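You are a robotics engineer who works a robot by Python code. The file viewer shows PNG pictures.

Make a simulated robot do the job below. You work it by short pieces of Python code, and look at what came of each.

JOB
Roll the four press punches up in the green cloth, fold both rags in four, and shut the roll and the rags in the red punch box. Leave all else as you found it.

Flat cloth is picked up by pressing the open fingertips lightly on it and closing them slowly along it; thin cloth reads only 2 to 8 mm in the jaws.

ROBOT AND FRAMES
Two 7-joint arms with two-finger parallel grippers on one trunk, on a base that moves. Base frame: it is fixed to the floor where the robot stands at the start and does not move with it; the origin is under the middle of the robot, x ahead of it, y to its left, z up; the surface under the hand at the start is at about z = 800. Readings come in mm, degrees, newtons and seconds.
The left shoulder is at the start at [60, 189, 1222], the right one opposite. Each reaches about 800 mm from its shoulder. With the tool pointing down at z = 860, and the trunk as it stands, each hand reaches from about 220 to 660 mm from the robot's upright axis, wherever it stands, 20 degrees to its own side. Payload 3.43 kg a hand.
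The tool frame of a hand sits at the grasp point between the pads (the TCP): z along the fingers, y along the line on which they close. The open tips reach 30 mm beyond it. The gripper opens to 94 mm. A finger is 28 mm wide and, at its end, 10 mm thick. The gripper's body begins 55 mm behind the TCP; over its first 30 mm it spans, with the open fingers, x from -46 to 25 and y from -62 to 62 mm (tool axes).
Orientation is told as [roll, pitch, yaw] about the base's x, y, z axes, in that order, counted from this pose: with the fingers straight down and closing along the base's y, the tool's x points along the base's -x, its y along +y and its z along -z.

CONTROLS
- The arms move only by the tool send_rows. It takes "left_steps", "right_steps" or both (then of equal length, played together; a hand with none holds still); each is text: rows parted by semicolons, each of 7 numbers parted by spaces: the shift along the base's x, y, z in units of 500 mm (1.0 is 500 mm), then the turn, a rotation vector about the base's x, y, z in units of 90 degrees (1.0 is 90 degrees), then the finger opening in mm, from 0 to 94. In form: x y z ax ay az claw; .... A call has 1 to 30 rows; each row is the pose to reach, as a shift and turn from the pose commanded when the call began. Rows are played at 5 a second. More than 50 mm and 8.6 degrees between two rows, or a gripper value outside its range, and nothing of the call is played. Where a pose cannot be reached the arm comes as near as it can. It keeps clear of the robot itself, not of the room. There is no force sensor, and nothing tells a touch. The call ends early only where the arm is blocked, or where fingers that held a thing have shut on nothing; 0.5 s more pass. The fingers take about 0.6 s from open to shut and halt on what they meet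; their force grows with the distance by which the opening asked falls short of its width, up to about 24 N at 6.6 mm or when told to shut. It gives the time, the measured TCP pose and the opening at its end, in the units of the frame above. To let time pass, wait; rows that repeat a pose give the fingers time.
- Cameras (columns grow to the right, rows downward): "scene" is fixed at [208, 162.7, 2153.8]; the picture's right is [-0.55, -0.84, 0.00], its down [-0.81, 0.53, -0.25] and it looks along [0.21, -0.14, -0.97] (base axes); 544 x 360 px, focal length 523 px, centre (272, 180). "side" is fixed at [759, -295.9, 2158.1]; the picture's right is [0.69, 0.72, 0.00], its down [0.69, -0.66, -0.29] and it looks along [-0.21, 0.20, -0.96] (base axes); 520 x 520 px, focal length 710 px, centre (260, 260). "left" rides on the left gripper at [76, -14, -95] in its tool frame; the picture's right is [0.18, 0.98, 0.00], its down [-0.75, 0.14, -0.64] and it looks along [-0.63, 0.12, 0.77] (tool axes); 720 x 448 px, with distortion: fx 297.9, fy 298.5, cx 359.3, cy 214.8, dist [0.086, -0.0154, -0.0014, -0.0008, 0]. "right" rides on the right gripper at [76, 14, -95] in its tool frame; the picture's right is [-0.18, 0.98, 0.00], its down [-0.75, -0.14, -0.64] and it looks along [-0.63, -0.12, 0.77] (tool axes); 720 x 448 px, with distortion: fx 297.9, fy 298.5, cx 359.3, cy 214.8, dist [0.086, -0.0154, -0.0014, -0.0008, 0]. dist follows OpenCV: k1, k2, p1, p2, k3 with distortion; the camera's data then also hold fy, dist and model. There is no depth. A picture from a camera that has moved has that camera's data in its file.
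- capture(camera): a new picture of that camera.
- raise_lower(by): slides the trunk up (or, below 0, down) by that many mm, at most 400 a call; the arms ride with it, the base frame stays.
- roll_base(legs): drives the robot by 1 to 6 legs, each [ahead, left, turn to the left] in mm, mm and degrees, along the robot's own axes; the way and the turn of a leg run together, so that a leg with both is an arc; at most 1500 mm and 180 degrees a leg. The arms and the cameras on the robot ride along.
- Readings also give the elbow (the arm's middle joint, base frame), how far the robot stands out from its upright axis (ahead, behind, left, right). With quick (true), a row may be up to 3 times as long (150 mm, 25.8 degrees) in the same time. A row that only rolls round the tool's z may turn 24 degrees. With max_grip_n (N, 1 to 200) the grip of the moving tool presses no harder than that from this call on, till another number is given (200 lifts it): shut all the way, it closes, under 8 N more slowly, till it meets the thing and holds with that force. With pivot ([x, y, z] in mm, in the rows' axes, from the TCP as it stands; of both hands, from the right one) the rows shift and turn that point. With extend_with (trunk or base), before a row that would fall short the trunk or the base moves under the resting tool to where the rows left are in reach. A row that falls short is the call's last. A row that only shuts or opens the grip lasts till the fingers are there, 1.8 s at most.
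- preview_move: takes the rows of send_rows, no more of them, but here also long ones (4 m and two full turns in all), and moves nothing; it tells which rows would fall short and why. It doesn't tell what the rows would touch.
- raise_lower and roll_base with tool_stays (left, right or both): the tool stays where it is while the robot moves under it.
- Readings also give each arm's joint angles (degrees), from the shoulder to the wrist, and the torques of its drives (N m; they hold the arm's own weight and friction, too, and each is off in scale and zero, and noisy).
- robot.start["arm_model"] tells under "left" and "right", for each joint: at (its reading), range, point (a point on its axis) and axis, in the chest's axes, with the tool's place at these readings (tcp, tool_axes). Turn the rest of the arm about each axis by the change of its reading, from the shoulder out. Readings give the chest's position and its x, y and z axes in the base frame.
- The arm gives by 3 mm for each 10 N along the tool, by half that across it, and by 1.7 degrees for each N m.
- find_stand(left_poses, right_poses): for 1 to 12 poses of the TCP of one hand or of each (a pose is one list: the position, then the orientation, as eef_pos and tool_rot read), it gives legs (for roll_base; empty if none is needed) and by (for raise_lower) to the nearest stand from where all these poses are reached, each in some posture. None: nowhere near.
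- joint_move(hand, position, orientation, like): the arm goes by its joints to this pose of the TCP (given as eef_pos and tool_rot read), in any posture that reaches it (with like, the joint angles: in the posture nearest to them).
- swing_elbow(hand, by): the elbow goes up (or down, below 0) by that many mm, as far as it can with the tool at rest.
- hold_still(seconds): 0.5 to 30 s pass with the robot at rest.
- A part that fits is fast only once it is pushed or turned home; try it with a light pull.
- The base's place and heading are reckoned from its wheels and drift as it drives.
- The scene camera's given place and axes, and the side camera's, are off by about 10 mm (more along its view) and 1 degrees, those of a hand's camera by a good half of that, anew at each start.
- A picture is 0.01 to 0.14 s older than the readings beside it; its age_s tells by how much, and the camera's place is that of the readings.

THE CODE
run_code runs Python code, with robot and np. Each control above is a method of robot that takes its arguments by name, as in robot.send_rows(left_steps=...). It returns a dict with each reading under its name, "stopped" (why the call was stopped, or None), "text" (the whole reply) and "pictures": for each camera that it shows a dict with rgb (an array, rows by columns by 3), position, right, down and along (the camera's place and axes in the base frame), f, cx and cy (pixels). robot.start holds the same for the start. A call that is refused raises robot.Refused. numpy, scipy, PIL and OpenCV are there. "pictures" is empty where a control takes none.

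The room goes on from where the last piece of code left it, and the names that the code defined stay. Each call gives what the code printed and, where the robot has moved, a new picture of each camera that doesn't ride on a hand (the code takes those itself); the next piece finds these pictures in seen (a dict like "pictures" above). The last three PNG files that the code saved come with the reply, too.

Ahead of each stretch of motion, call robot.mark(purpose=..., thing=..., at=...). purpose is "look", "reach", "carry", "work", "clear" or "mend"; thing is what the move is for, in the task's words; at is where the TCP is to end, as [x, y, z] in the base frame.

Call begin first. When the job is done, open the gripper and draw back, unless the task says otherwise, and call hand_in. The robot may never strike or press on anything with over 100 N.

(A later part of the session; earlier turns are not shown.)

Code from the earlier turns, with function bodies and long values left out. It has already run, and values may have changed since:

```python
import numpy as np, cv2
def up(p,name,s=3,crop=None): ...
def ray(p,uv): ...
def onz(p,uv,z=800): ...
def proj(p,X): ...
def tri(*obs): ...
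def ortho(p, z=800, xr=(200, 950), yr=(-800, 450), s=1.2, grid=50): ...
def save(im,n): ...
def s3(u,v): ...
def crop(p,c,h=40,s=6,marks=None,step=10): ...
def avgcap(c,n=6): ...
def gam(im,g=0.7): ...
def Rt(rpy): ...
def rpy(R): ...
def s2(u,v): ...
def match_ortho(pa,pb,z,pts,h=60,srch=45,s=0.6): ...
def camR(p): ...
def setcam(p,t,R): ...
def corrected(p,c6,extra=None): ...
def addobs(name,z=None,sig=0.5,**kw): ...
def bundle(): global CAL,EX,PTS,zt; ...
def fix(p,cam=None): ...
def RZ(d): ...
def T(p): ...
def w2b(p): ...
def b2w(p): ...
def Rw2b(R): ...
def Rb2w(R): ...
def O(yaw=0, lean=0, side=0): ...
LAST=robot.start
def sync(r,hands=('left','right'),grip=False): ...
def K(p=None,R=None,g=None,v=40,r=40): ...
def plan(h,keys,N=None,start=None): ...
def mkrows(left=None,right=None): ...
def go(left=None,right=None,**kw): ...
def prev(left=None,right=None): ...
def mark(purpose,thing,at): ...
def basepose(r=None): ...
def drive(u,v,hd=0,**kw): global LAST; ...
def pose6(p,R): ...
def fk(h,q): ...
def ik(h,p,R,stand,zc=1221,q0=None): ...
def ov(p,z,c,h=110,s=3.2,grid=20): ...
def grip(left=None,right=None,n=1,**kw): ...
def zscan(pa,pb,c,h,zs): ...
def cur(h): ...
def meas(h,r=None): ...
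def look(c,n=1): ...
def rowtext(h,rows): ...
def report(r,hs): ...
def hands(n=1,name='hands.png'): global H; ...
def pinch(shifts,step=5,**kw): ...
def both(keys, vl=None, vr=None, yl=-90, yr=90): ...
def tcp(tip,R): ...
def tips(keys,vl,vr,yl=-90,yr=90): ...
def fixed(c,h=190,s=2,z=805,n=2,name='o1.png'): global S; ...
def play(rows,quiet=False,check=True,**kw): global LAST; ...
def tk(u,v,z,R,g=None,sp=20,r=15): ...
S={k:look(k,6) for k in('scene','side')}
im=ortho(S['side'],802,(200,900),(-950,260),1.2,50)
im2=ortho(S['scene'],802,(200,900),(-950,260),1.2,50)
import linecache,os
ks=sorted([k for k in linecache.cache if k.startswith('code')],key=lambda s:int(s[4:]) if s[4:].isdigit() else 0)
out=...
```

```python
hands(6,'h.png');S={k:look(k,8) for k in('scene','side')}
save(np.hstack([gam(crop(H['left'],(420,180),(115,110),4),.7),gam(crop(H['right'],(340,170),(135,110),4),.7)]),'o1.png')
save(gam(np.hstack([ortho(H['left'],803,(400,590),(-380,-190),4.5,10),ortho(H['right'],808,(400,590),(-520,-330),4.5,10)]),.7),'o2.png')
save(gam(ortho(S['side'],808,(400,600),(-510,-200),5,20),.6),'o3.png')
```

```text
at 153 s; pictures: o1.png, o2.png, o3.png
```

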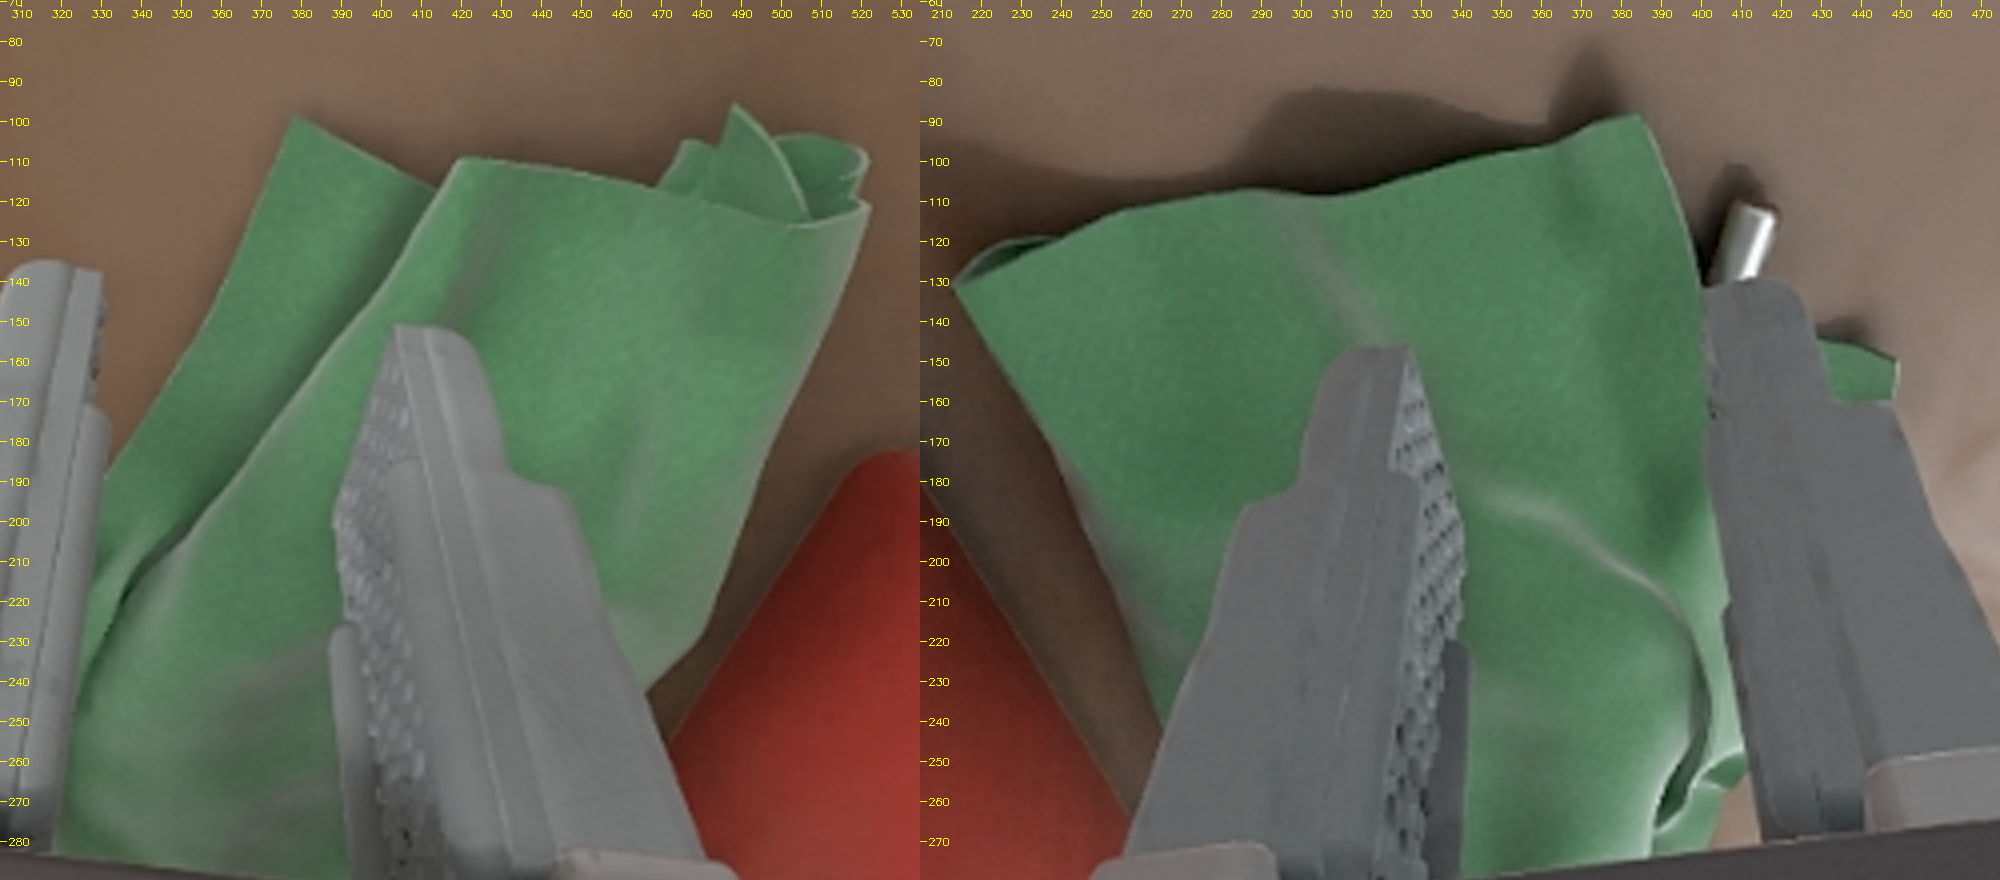

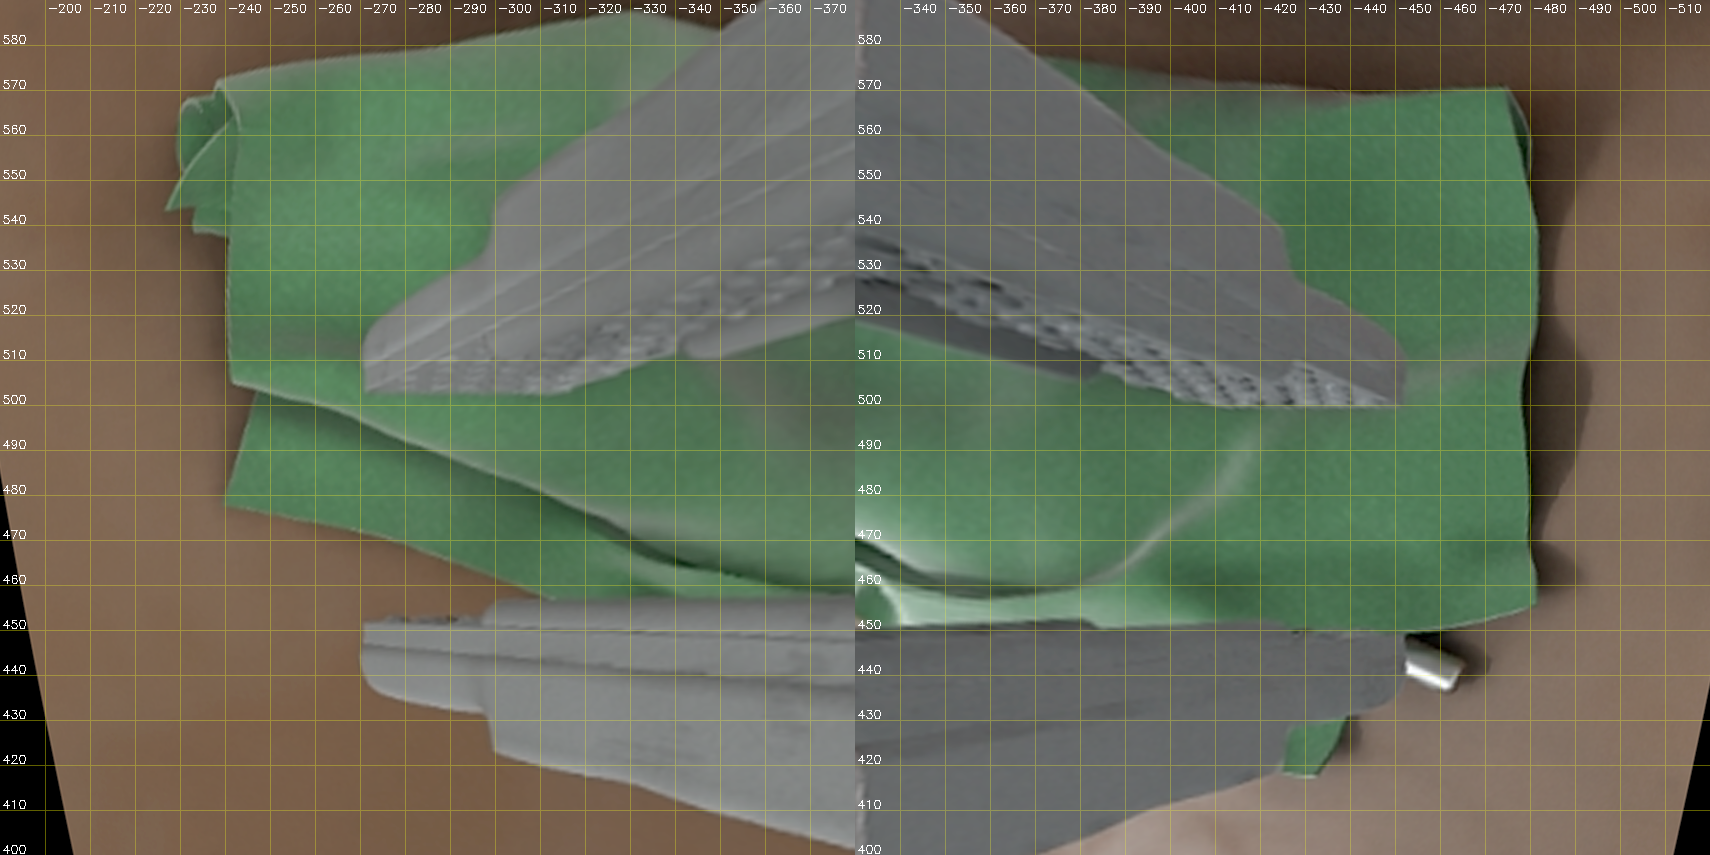

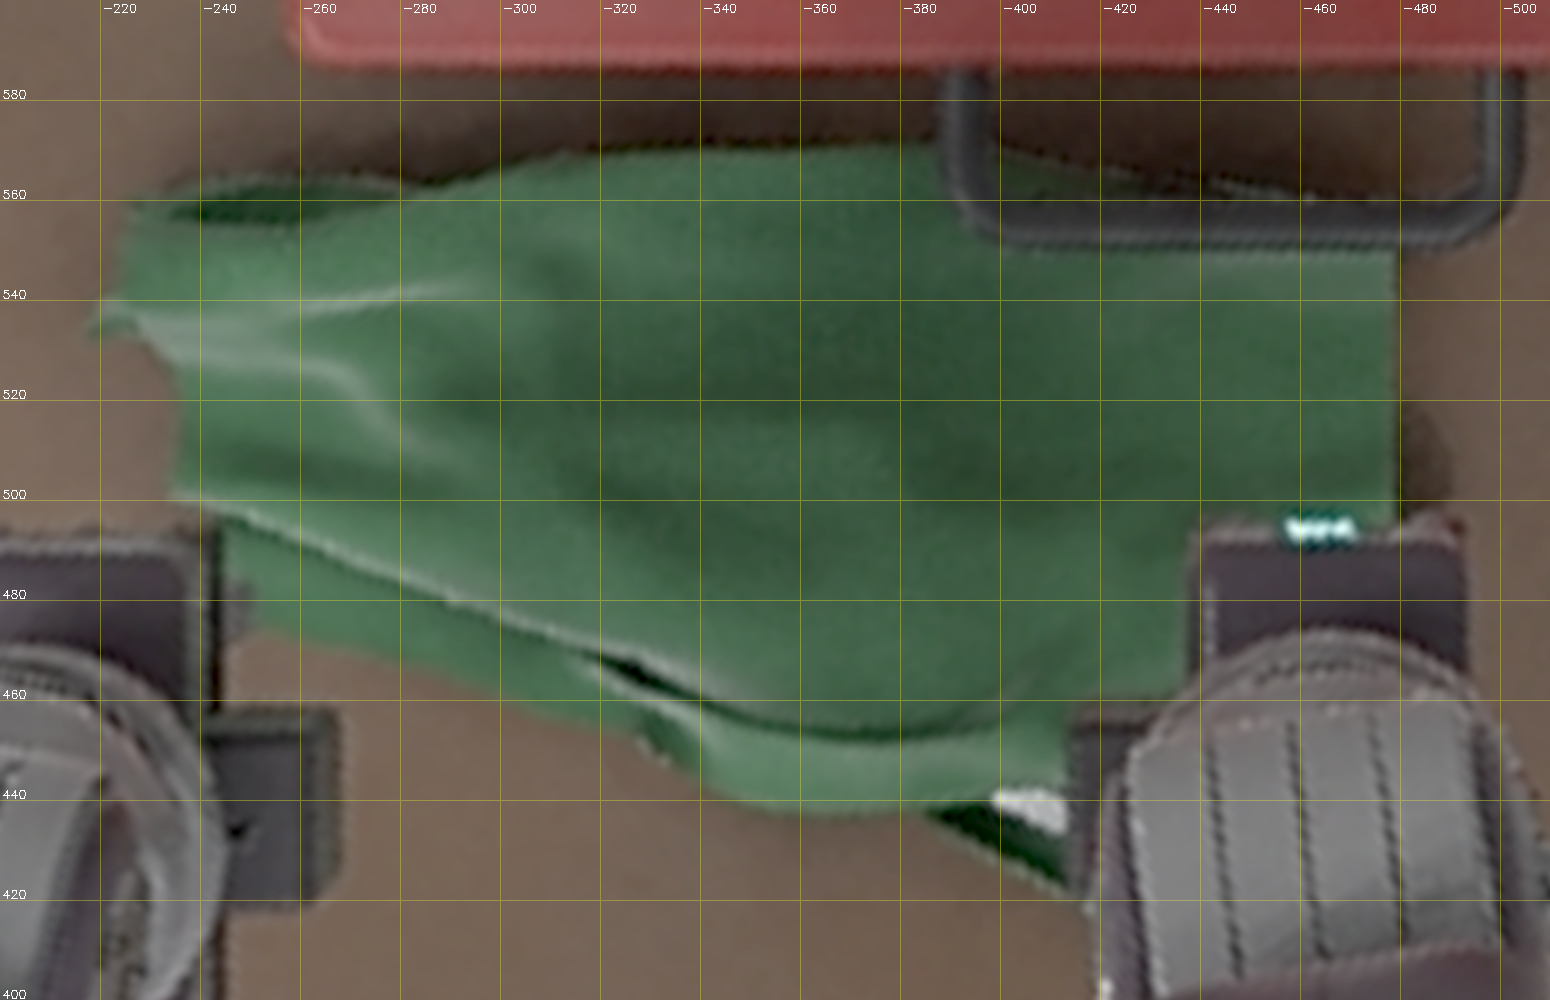

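```python
print(LAST['text'])
for z,l in[(900,0),(950,10),(1000,20),(1050,30),(1100,40),(1100,55),(1130,55)]:
    for u in(400,480):
        R=O(-90,l);print(u,z,l,ik('left',tcp((u,-240,z),R),R,(-48,-355,0)))
```

```text
t: 152.7
left_eef_pos: [511.7, -128.8, 897.9]
left_tool_rot: [0.4, -0.1, -75.0]
left_finger_gap: 31.4
left_joint angles: [-10.4, 46.3, 43.6, 55.7, -0.1, 33.9, -79.5]
left_joint torques: [1.66, -14.6, -10.19, -4.89, 0.0, -0.01, -0.07]
left_elbow: [327.0, -144.0, 1307.9]
right_eef_pos: [572.8, -341.0, 895.8]
right_tool_rot: [-0.2, 0.0, 105.1]
right_finger_gap: 31.7
right_joint angles: [-9.4, 54.2, 26.3, 69.0, 0.0, 30.2, -80.7]
right_joint torques: [0.41, -14.34, -8.75, -3.73, 0.12, 0.07, -0.03]
right_elbow: [417.2, -411.1, 1318.1]
left joints allow a turn about the tool's z of: [90.0, -250.0]
right joints allow a turn about the tool's z of: [250.0, -90.0]
trunk travel left (down, up): [-806.0, 184.0]
robot x, y, heading: [42.1, -364.8, 15.0]
stands out: [560.0, 260.0, 260.0, 260.0]
chest position: [48.2, -363.0, 1232.5]
chest axes: [[0.9661, 0.2581, -0.0024], [-0.2581, 0.9661, 0.0], [0.0023, 0.0006, 1.0]]
400 900 0 (0.0, array([-11.,  35.,  38.,  83.,   0.,  24., -80.]))
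480 900 0 (0.0, array([ -9.,  41.,  50.,  45.,   0.,  44., -81.]))
400 950 10 (0.0, array([-12.,  24.,  36.,  98.,  -9.,  13., -70.]))
480 950 10 (0.0, array([-10.,  37.,  27.,  81.,  -4.,  24., -77.]))
400 1000 20 (0.0, array([-13.,   8.,  45., 102., -34.,   8., -43.]))
480 1000 20 (0.0, array([-11.,  16.,  48.,  78., -11.,  19., -69.]))
400 1050 30 (0.0, array([ -15.,   27.,   -5.,  140.,   36.,  -13., -112.]))
480 1050 30 (0.0, array([-12.,  17.,  27., 103., -60.,   7., -20.]))
400 1100 40 (0.0, array([ -17.,  -11.,   42.,  118.,   53.,  -14., -129.]))
480 1100 40 (0.0, array([-13.,  -5.,  51.,  94., -84.,   8.,   4.]))
400 1100 55 (0.0, array([-20.,  -5.,  42., 129.,  25., -41., -98.]))
480 1100 55 (0.0, array([-15.,  26.,   3., 135.,  19., -40., -96.]))
400 1130 55 (0.0, array([-20.,   5.,  16., 143.,  26., -40., -98.]))
480 1130 55 (0.0, array([ -15.,    3.,   34.,  116.,   26.,  -29., -104.]))
at 153 s; pictures: none, as the robot has not moved
```

```python
mark('mend','green cloth',(494,-257,830))
go(left=[K((467,-253,860),O(-100),25,v=25,r=10),K((468,-253,835),v=12,r=4),K((494,-257,834.5),v=9,r=0)],
   right=[K((479,-479,865),O(90),26,v=20,r=10),K((479,-479,834.5),v=8,r=0)])
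hands(2,'h0.png')
save(np.hstack([gam(crop(H['left'],(370,160),(115,90),4),.7),gam(crop(H['right'],(360,160),(115,90),4),.7)]),'o1.png')
```

```text
left at [ 493.  -257.   834.8] rpy [  -0.2   -0.1 -100.1] gap 25.3 err [-1.   0.   0.3] q [-10, 65, 36, 43, 0, 36, -90] tq [-16.59, -9.5, -3.8]
right at [ 478.4 -478.2  835.5] rpy [ 0.1  0.  90. ] gap 24.6 err [-0.6  0.8  1. ] q [-8, 67, 24, 59, 0, 29, -82] tq [-15.78, -8.28, -3.29]
 t 154.8 stopped None chest [48.6, -363.0, 1232.5]
at 155 s; pictures: scene, side, h0.png, o1.png
```

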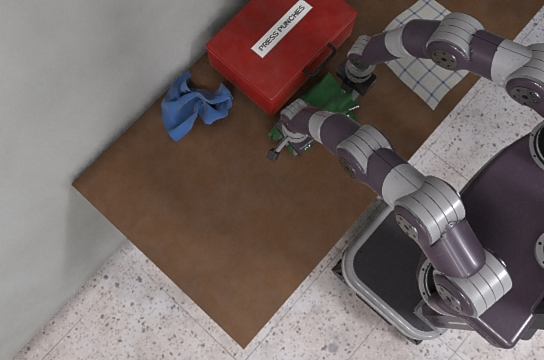

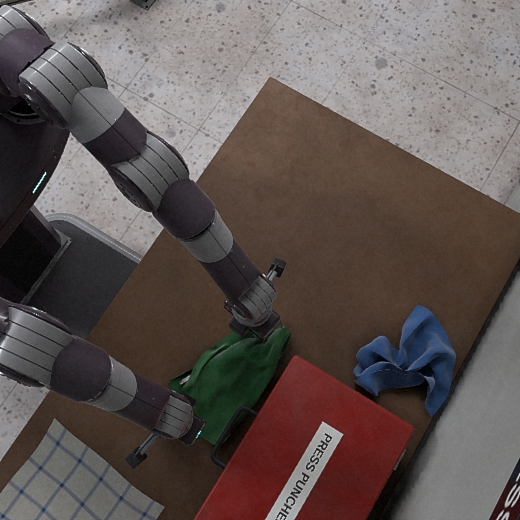

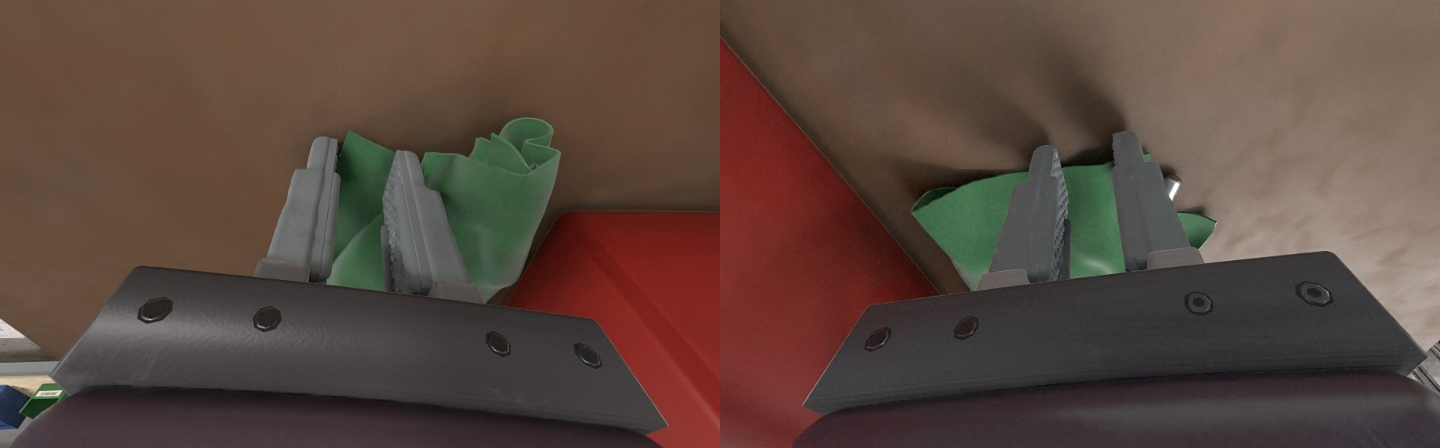

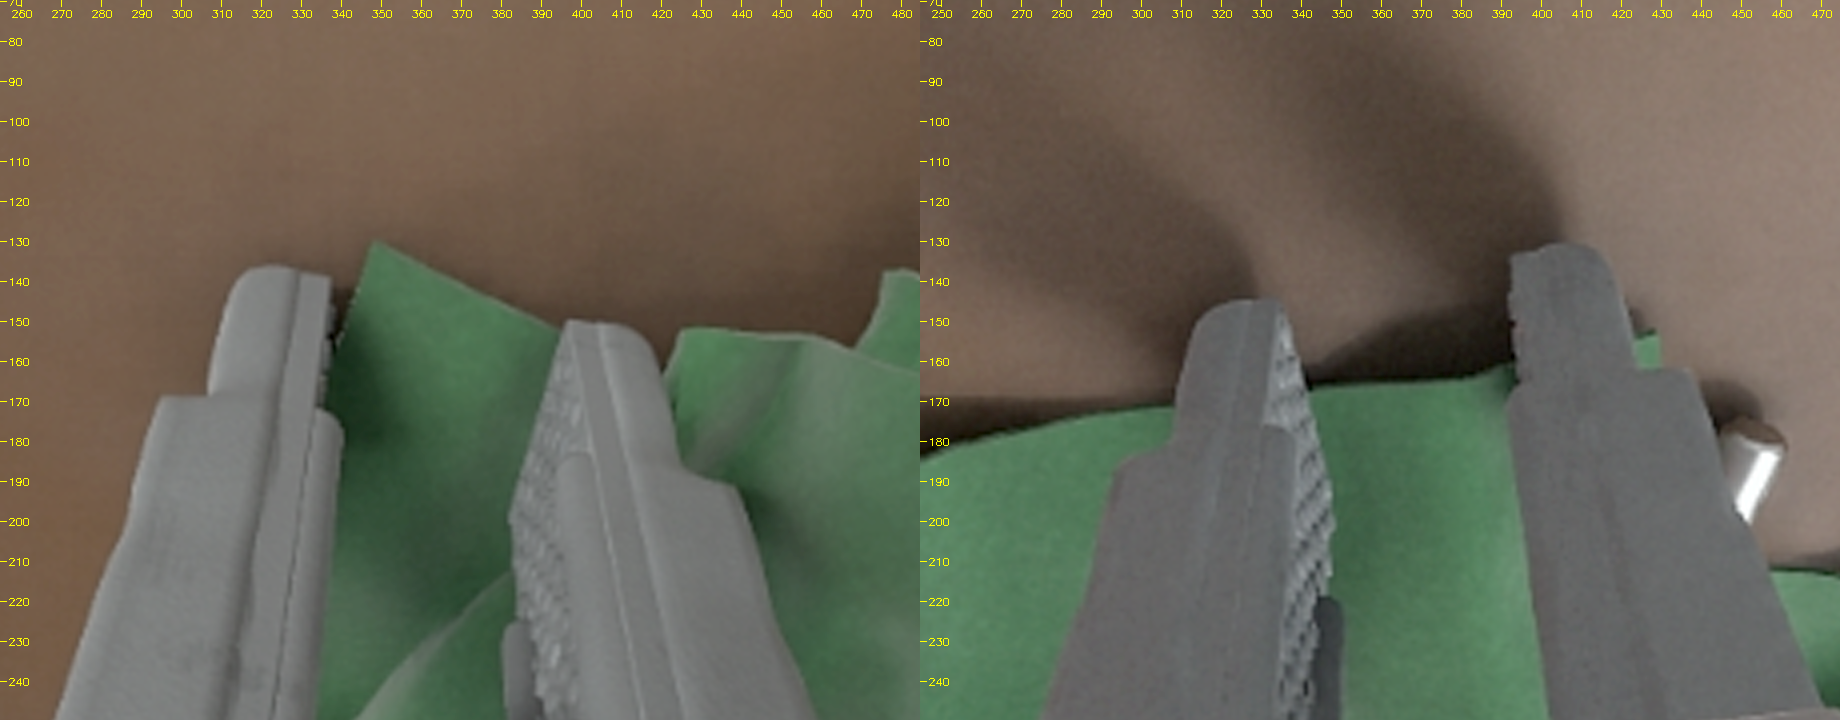

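```python
mark('mend','green cloth',(497,-258,830))
go(left=[K((502,-258,835),O(-103),25,v=7,r=1),K((502,-258,830),v=5)],right=[K((479,-478,829.8),v=5)])
pinch({'left':(-6,1,0),'right':(-5,0,0)},step=4.6)
hands(2,'h0.png')
save(np.hstack([gam(crop(H['left'],(370,160),(115,90),4),.7),gam(crop(H['right'],(360,160),(115,90),4),.7)]),'o1.png')
```

```text
left at [ 501.7 -258.4  831.5] rpy [   0.     0.2 -103. ] gap 25.3 err [-0.3 -0.4  1.5] q [-10, 68, 34, 40, 0, 38, -92] tq [-15.44, -9.57, -4.26]
right at [ 478.3 -477.7  831.5] rpy [ 0.  -0.1 90. ] gap 24.6 err [-0.7  0.3  1.7] q [-8, 68, 24, 59, 0, 29, -82] tq [-14.34, -8.02, -3.18]
 t 156.0 stopped None chest [48.3, -363.1, 1232.6]
left at [ 495.7 -257.5  831.4] rpy [  -0.2    0.1 -103. ] gap 2.2 err [-0.3 -0.5  1.4] q [-10, 66, 35, 42, 0, 37, -92] tq [-14.71, -8.67, -3.83]
right at [ 473.9 -477.6  831.3] rpy [-0.1 -0.3 89.9] gap 2.2 err [-0.1  0.4  1.5] q [-8, 67, 25, 60, 0, 28, -82] tq [-13.97, -7.34, -2.44]
 t 157.8 stopped None chest [48.1, -363.3, 1232.6]
at 158 s; pictures: scene, side, h0.png, o1.png
```

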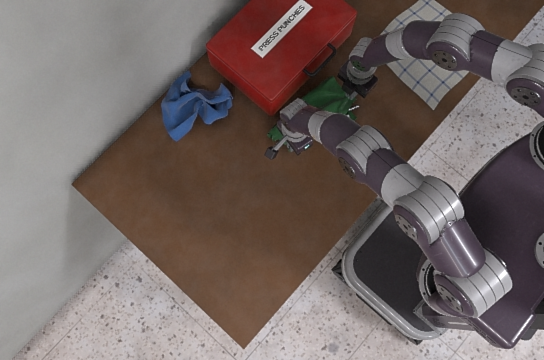

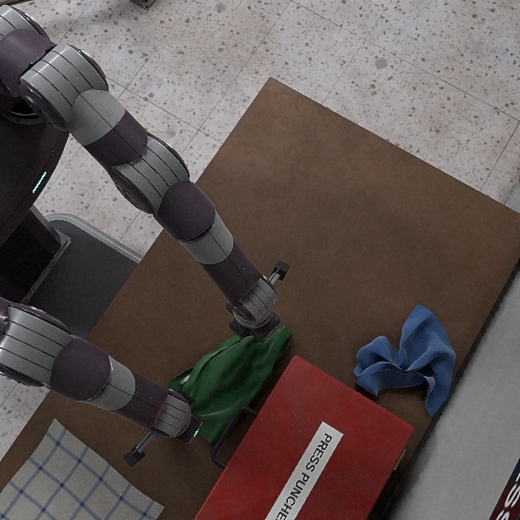

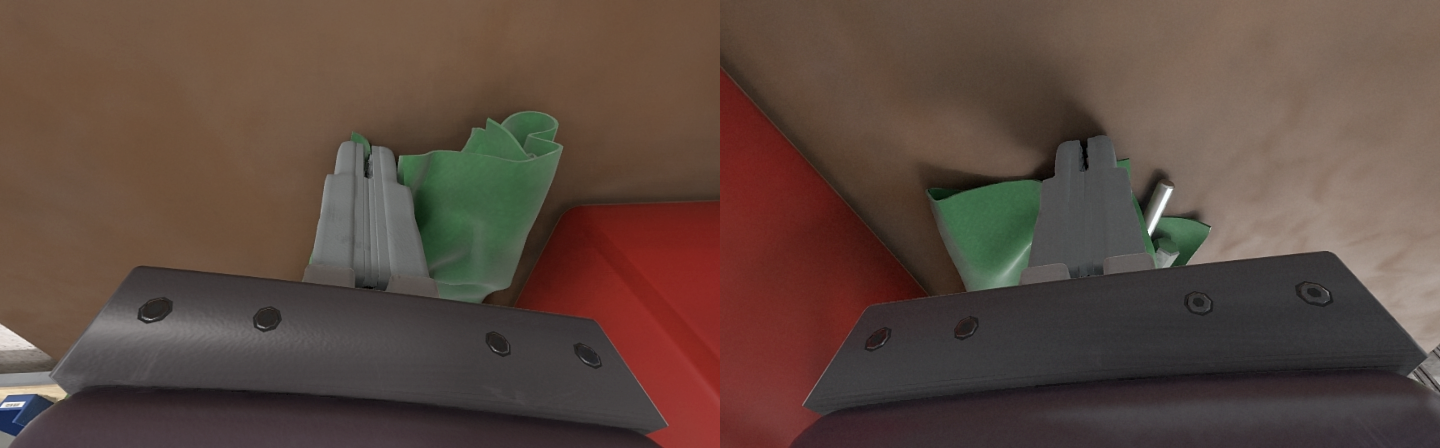

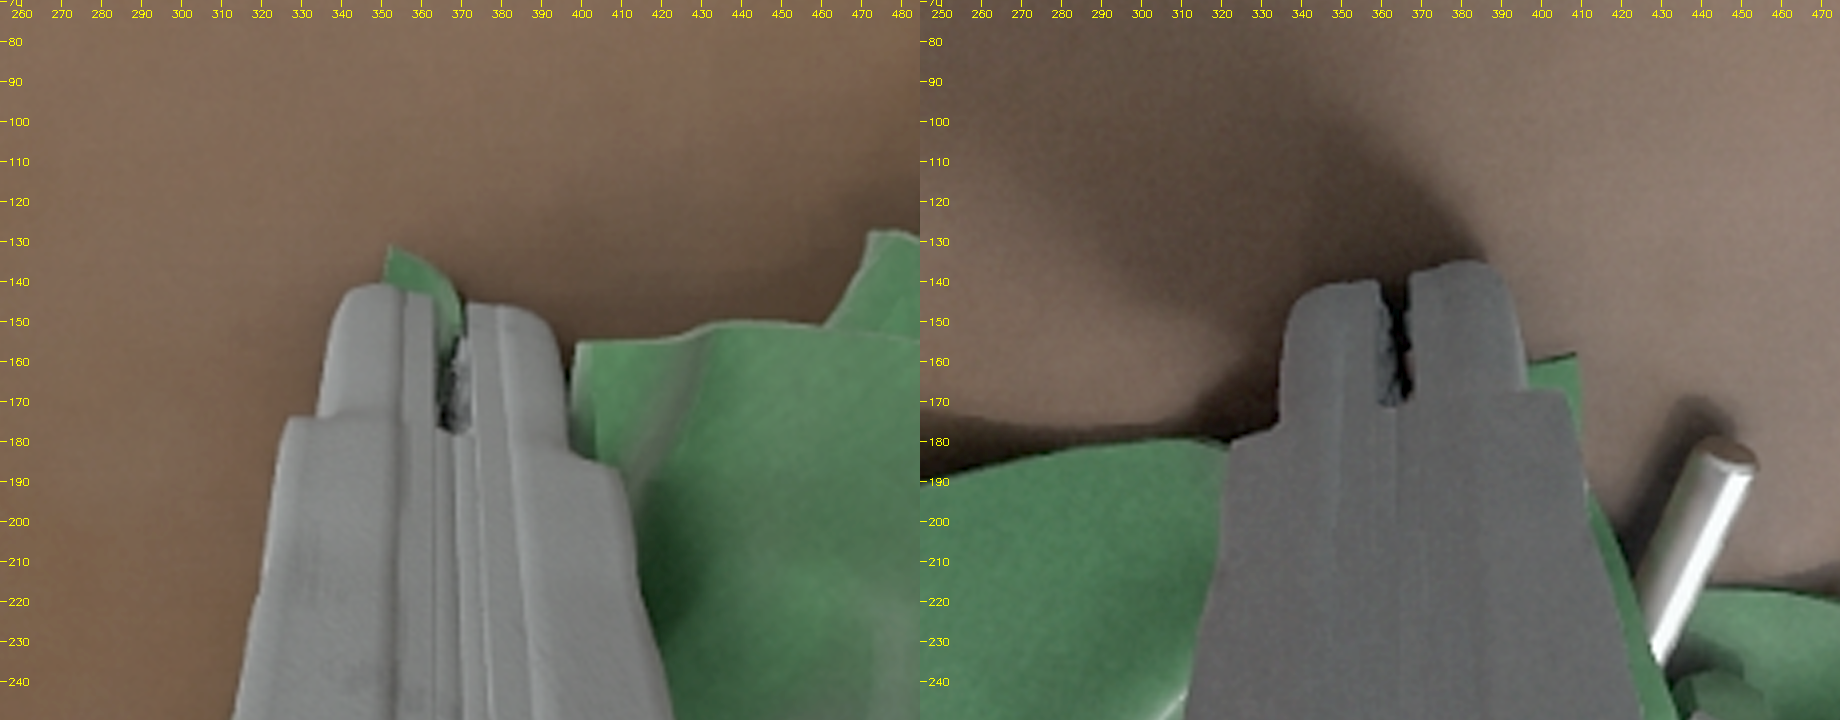

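```python
L=[tk(498,-254,850,O(-98,4),0,16,20),tk(505,-250,945,O(-92,14),0,18)]
R_=[tk(482,-479,850,O(90,4),0,16,20),tk(503,-481,945,O(90,14),0,18)]
mark('mend','green cloth',L[-1]['p'])
go(L,R_)
hands(2,'h0.png');fixed((450,-360),190,2.2,808)
```

```text
left at [ 497.3 -250.5  975.2] rpy [ 14.    0.8 -92.3] gap 2.2 err [-0.5 -0.5  1.1] q [-11, 31, 47, 64, -7, 24, -75] tq [-13.55, -10.29, -4.58]
right at [ 495.  -480.2  975.2] rpy [-14.    0.   89.8] gap 2.2 err [-0.8  0.8  1.1] q [-8, 39, 30, 79, -6, 18, -76] tq [-13.16, -9.21, -3.95]
 t 160.3 stopped None chest [48.1, -363.2, 1232.5]
at 161 s; pictures: scene, side, h0.png, o1.png
```

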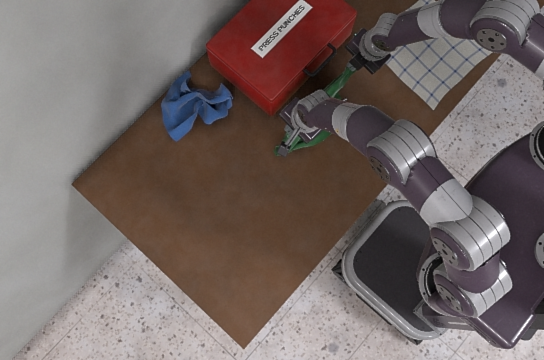

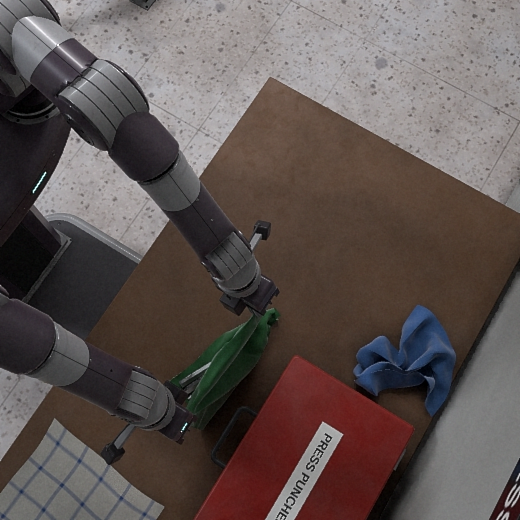

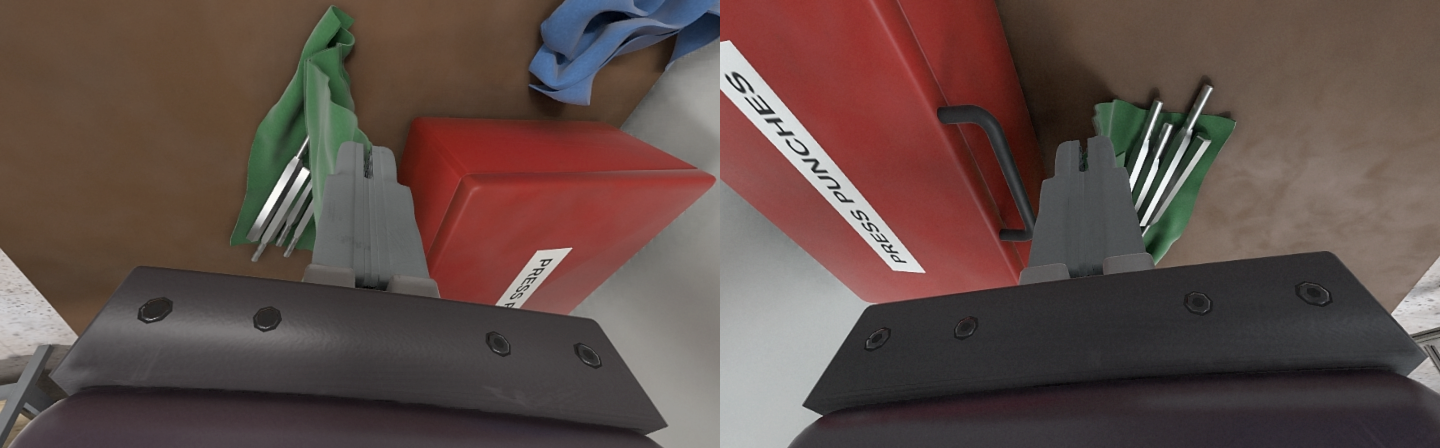

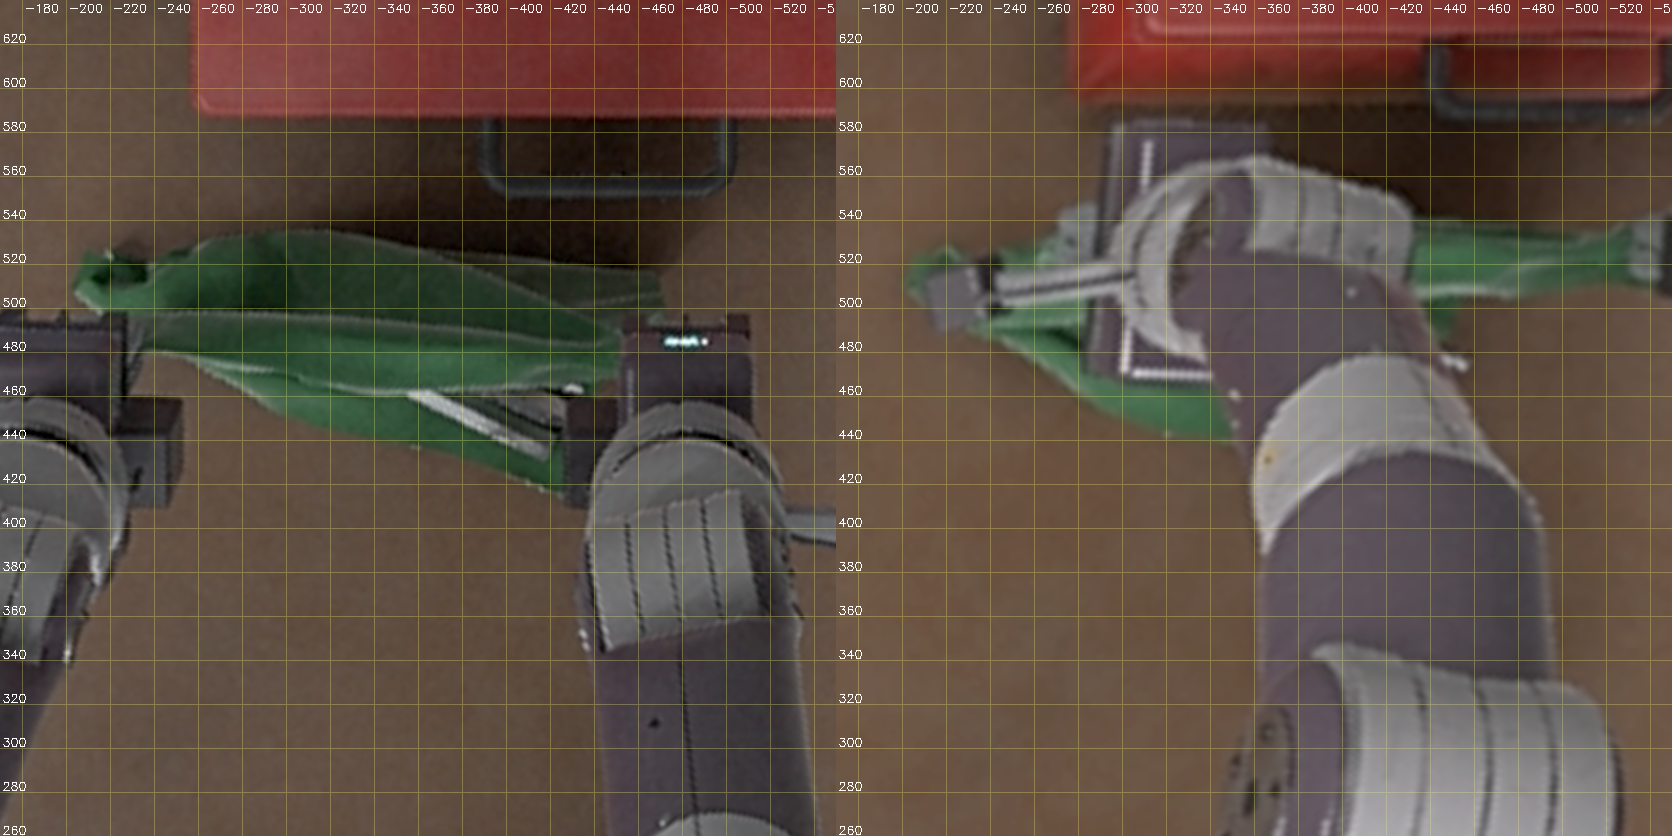

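```python
mark('mend','green cloth',(497,-250,1135))
r=robot.raise_lower(by=165);LAST=r;sync(r);report(r,('left','right'))
hands(2,'h0.png');fixed((450,-360),190,2.2,808)
```

```text
left at [ 497.  -250.2 1139.3] rpy [ 14.    0.8 -92.3] gap 2.2 err [0. 0. 0.] q [-11, 30, 48, 64, -7, 24, -75] tq [-14.07, -10.6, -4.54]
right at [ 495.  -481.  1138.9] rpy [-14.    0.   89.8] gap 2.2 err [0. 0. 0.] q [-8, 39, 29, 80, -6, 18, -76] tq [-14.21, -9.1, -3.69]
 t 163.8 stopped None chest [48.6, -363.1, 1394.3]
at 165 s; pictures: scene, side, h0.png, o1.png
```

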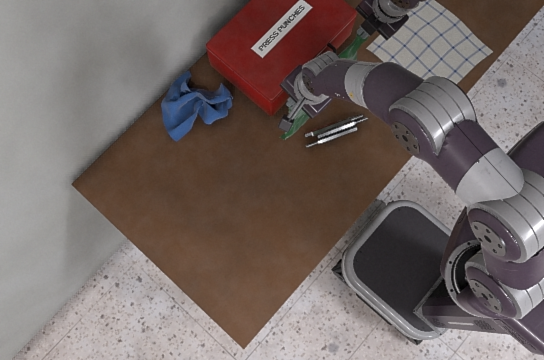

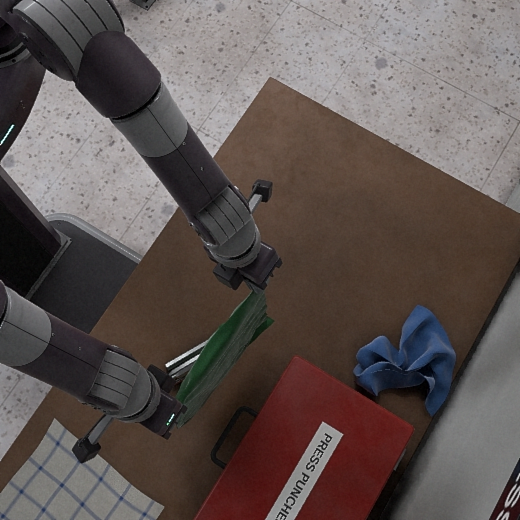

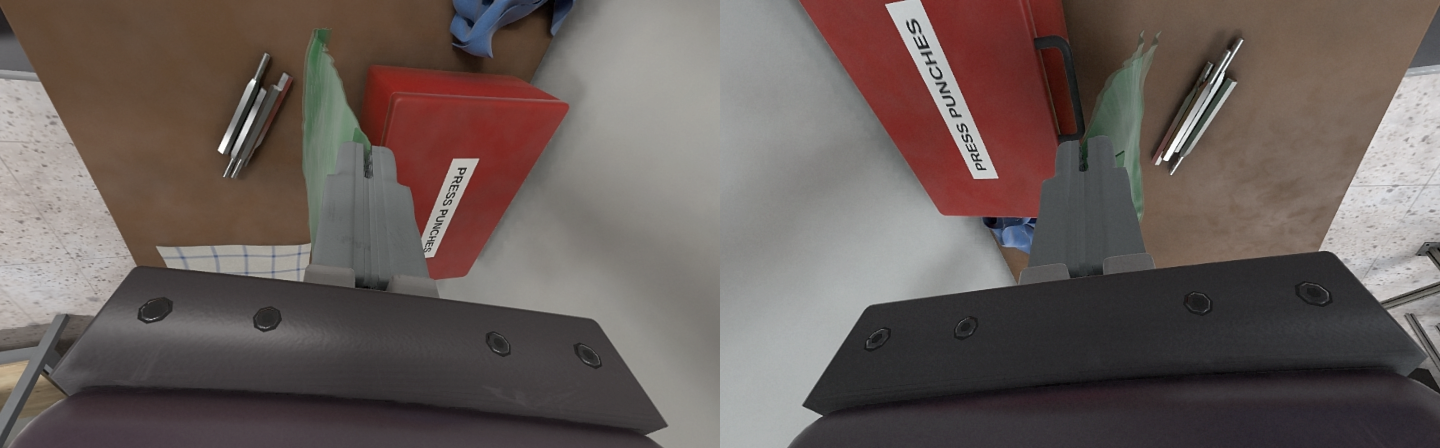

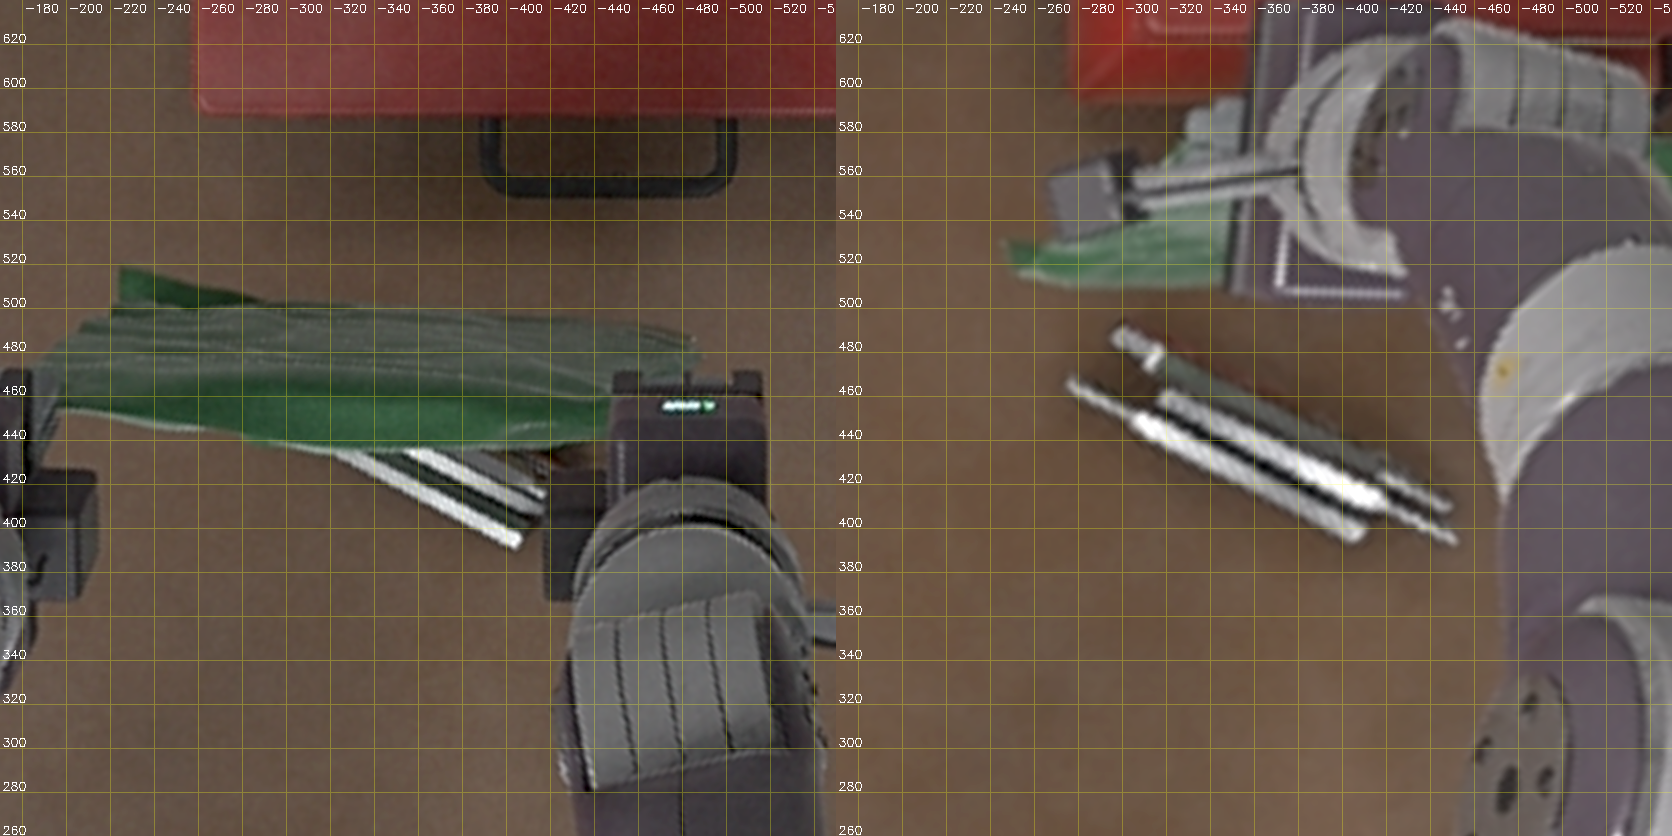

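```python
hands(8,'h.png');S={k:look(k,8) for k in('scene','side')}
save(np.hstack([gam(crop(H['left'],(285,110),(85,100),5),.7),gam(crop(H['right'],(450,110),(95,100),5),.7)]),'o1.png')
save(gam(np.hstack([ortho(p,810,(370,510),(-470,-260),3,20) for p in(H['left'],H['right'],S['scene'])]),.7),'o2.png')
```

```text
at 167 s; pictures: h.png, o1.png, o2.png
```

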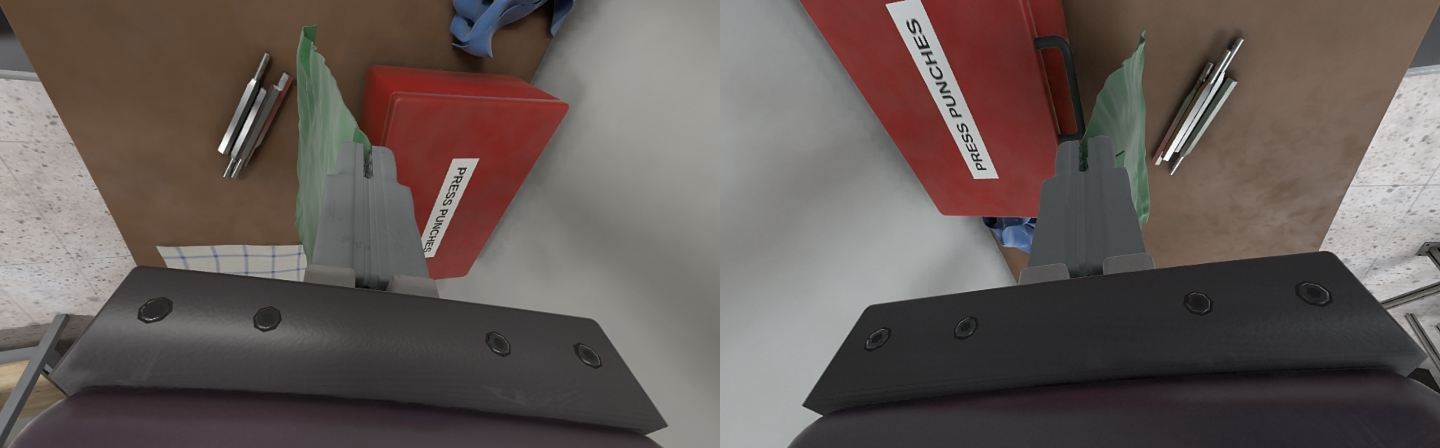

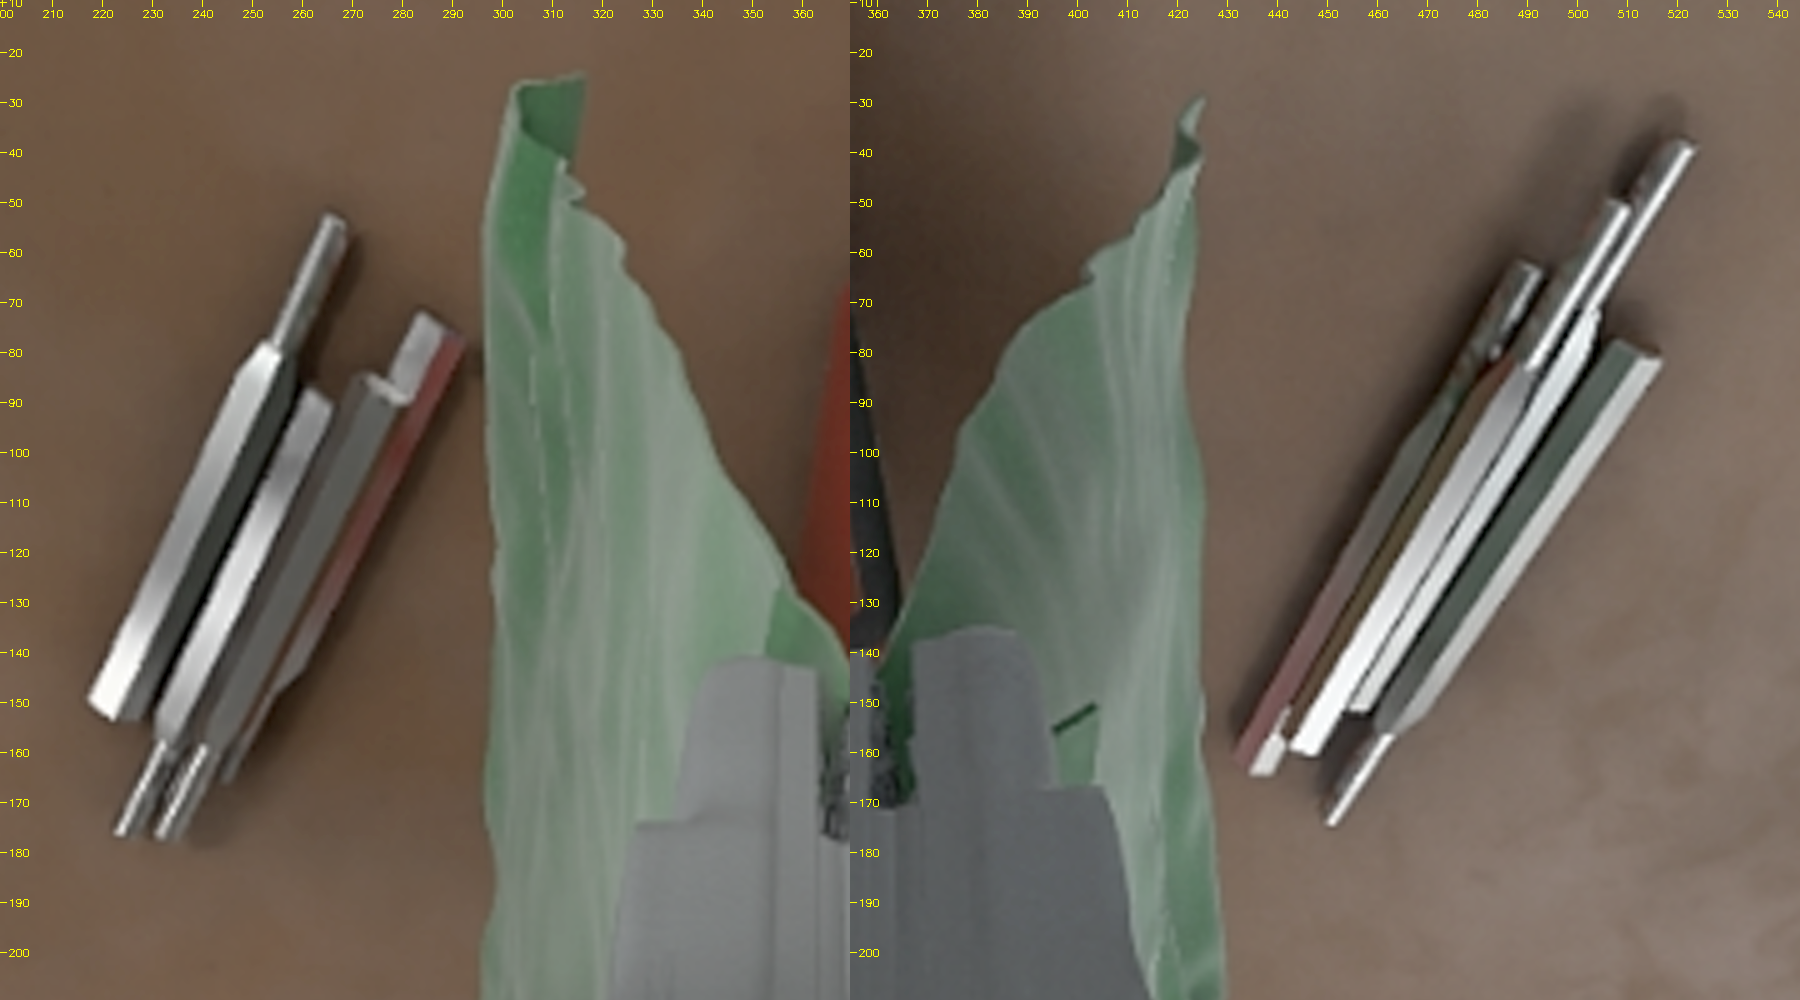

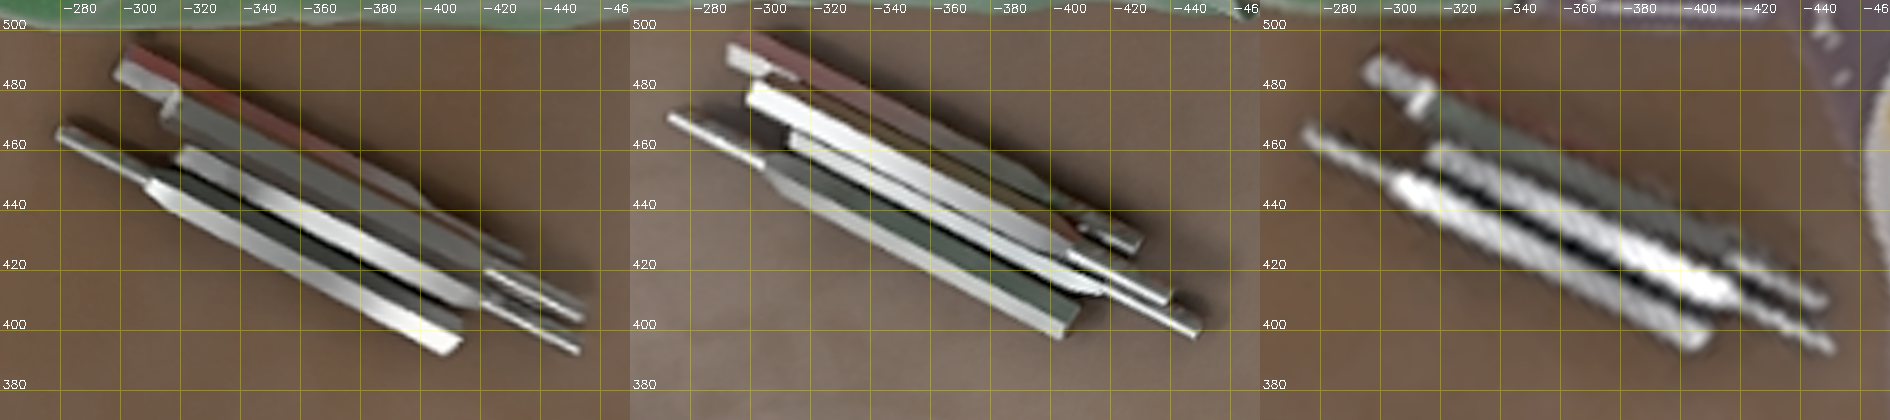

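```python
def tp(h): p,R,g=cur(h);return p+30*R[:,2]
print(tp('left'),tp('right'))
for l in(0,14):
    prev([tk(205,-240,1109,O(-90,l),0,45)],[tk(205,-472,1109,O(90,l),0,45)])
for u,z,l in[(205,944,0),(205,944,10),(300,930,0),(450,870,0),(545,803,0),(545,803,10),(270,802,0)]:
    R=O(-90,l);print(u,z,l,ik('left',tcp((u,6,z),R),R,(-48,-110,0),1232))
```

```text
[ 504.3 -250.1 1110.2] [ 502.3 -481.  1109.8]
8 rows: every row is in reach
8 rows: every row is in reach
205 944 0 (0.0, array([-20.,  13.,  41., 128.,  -1.,  -3., -68.]))
205 944 10 (0.0, array([ -25.,  -15.,   73.,  117.,   46.,   -6., -111.]))
300 930 0 (0.0, array([-14.,  22.,  39., 108.,   0.,  10., -76.]))
450 870 0 (0.0, array([ -9.,  57.,  17.,  80.,   0.,  26., -81.]))
545 803 0 (0.0, array([ -8.,  85.,  17.,  26.,   0.,  52., -82.]))
545 803 10 (0.0, array([ -8.,  79.,   8.,  58.,  -3.,  25., -79.]))
270 802 0 (0.0, array([-16.,  43.,  48.,  95.,  -1.,  -7., -74.]))
at 167 s; pictures: scene, side
```

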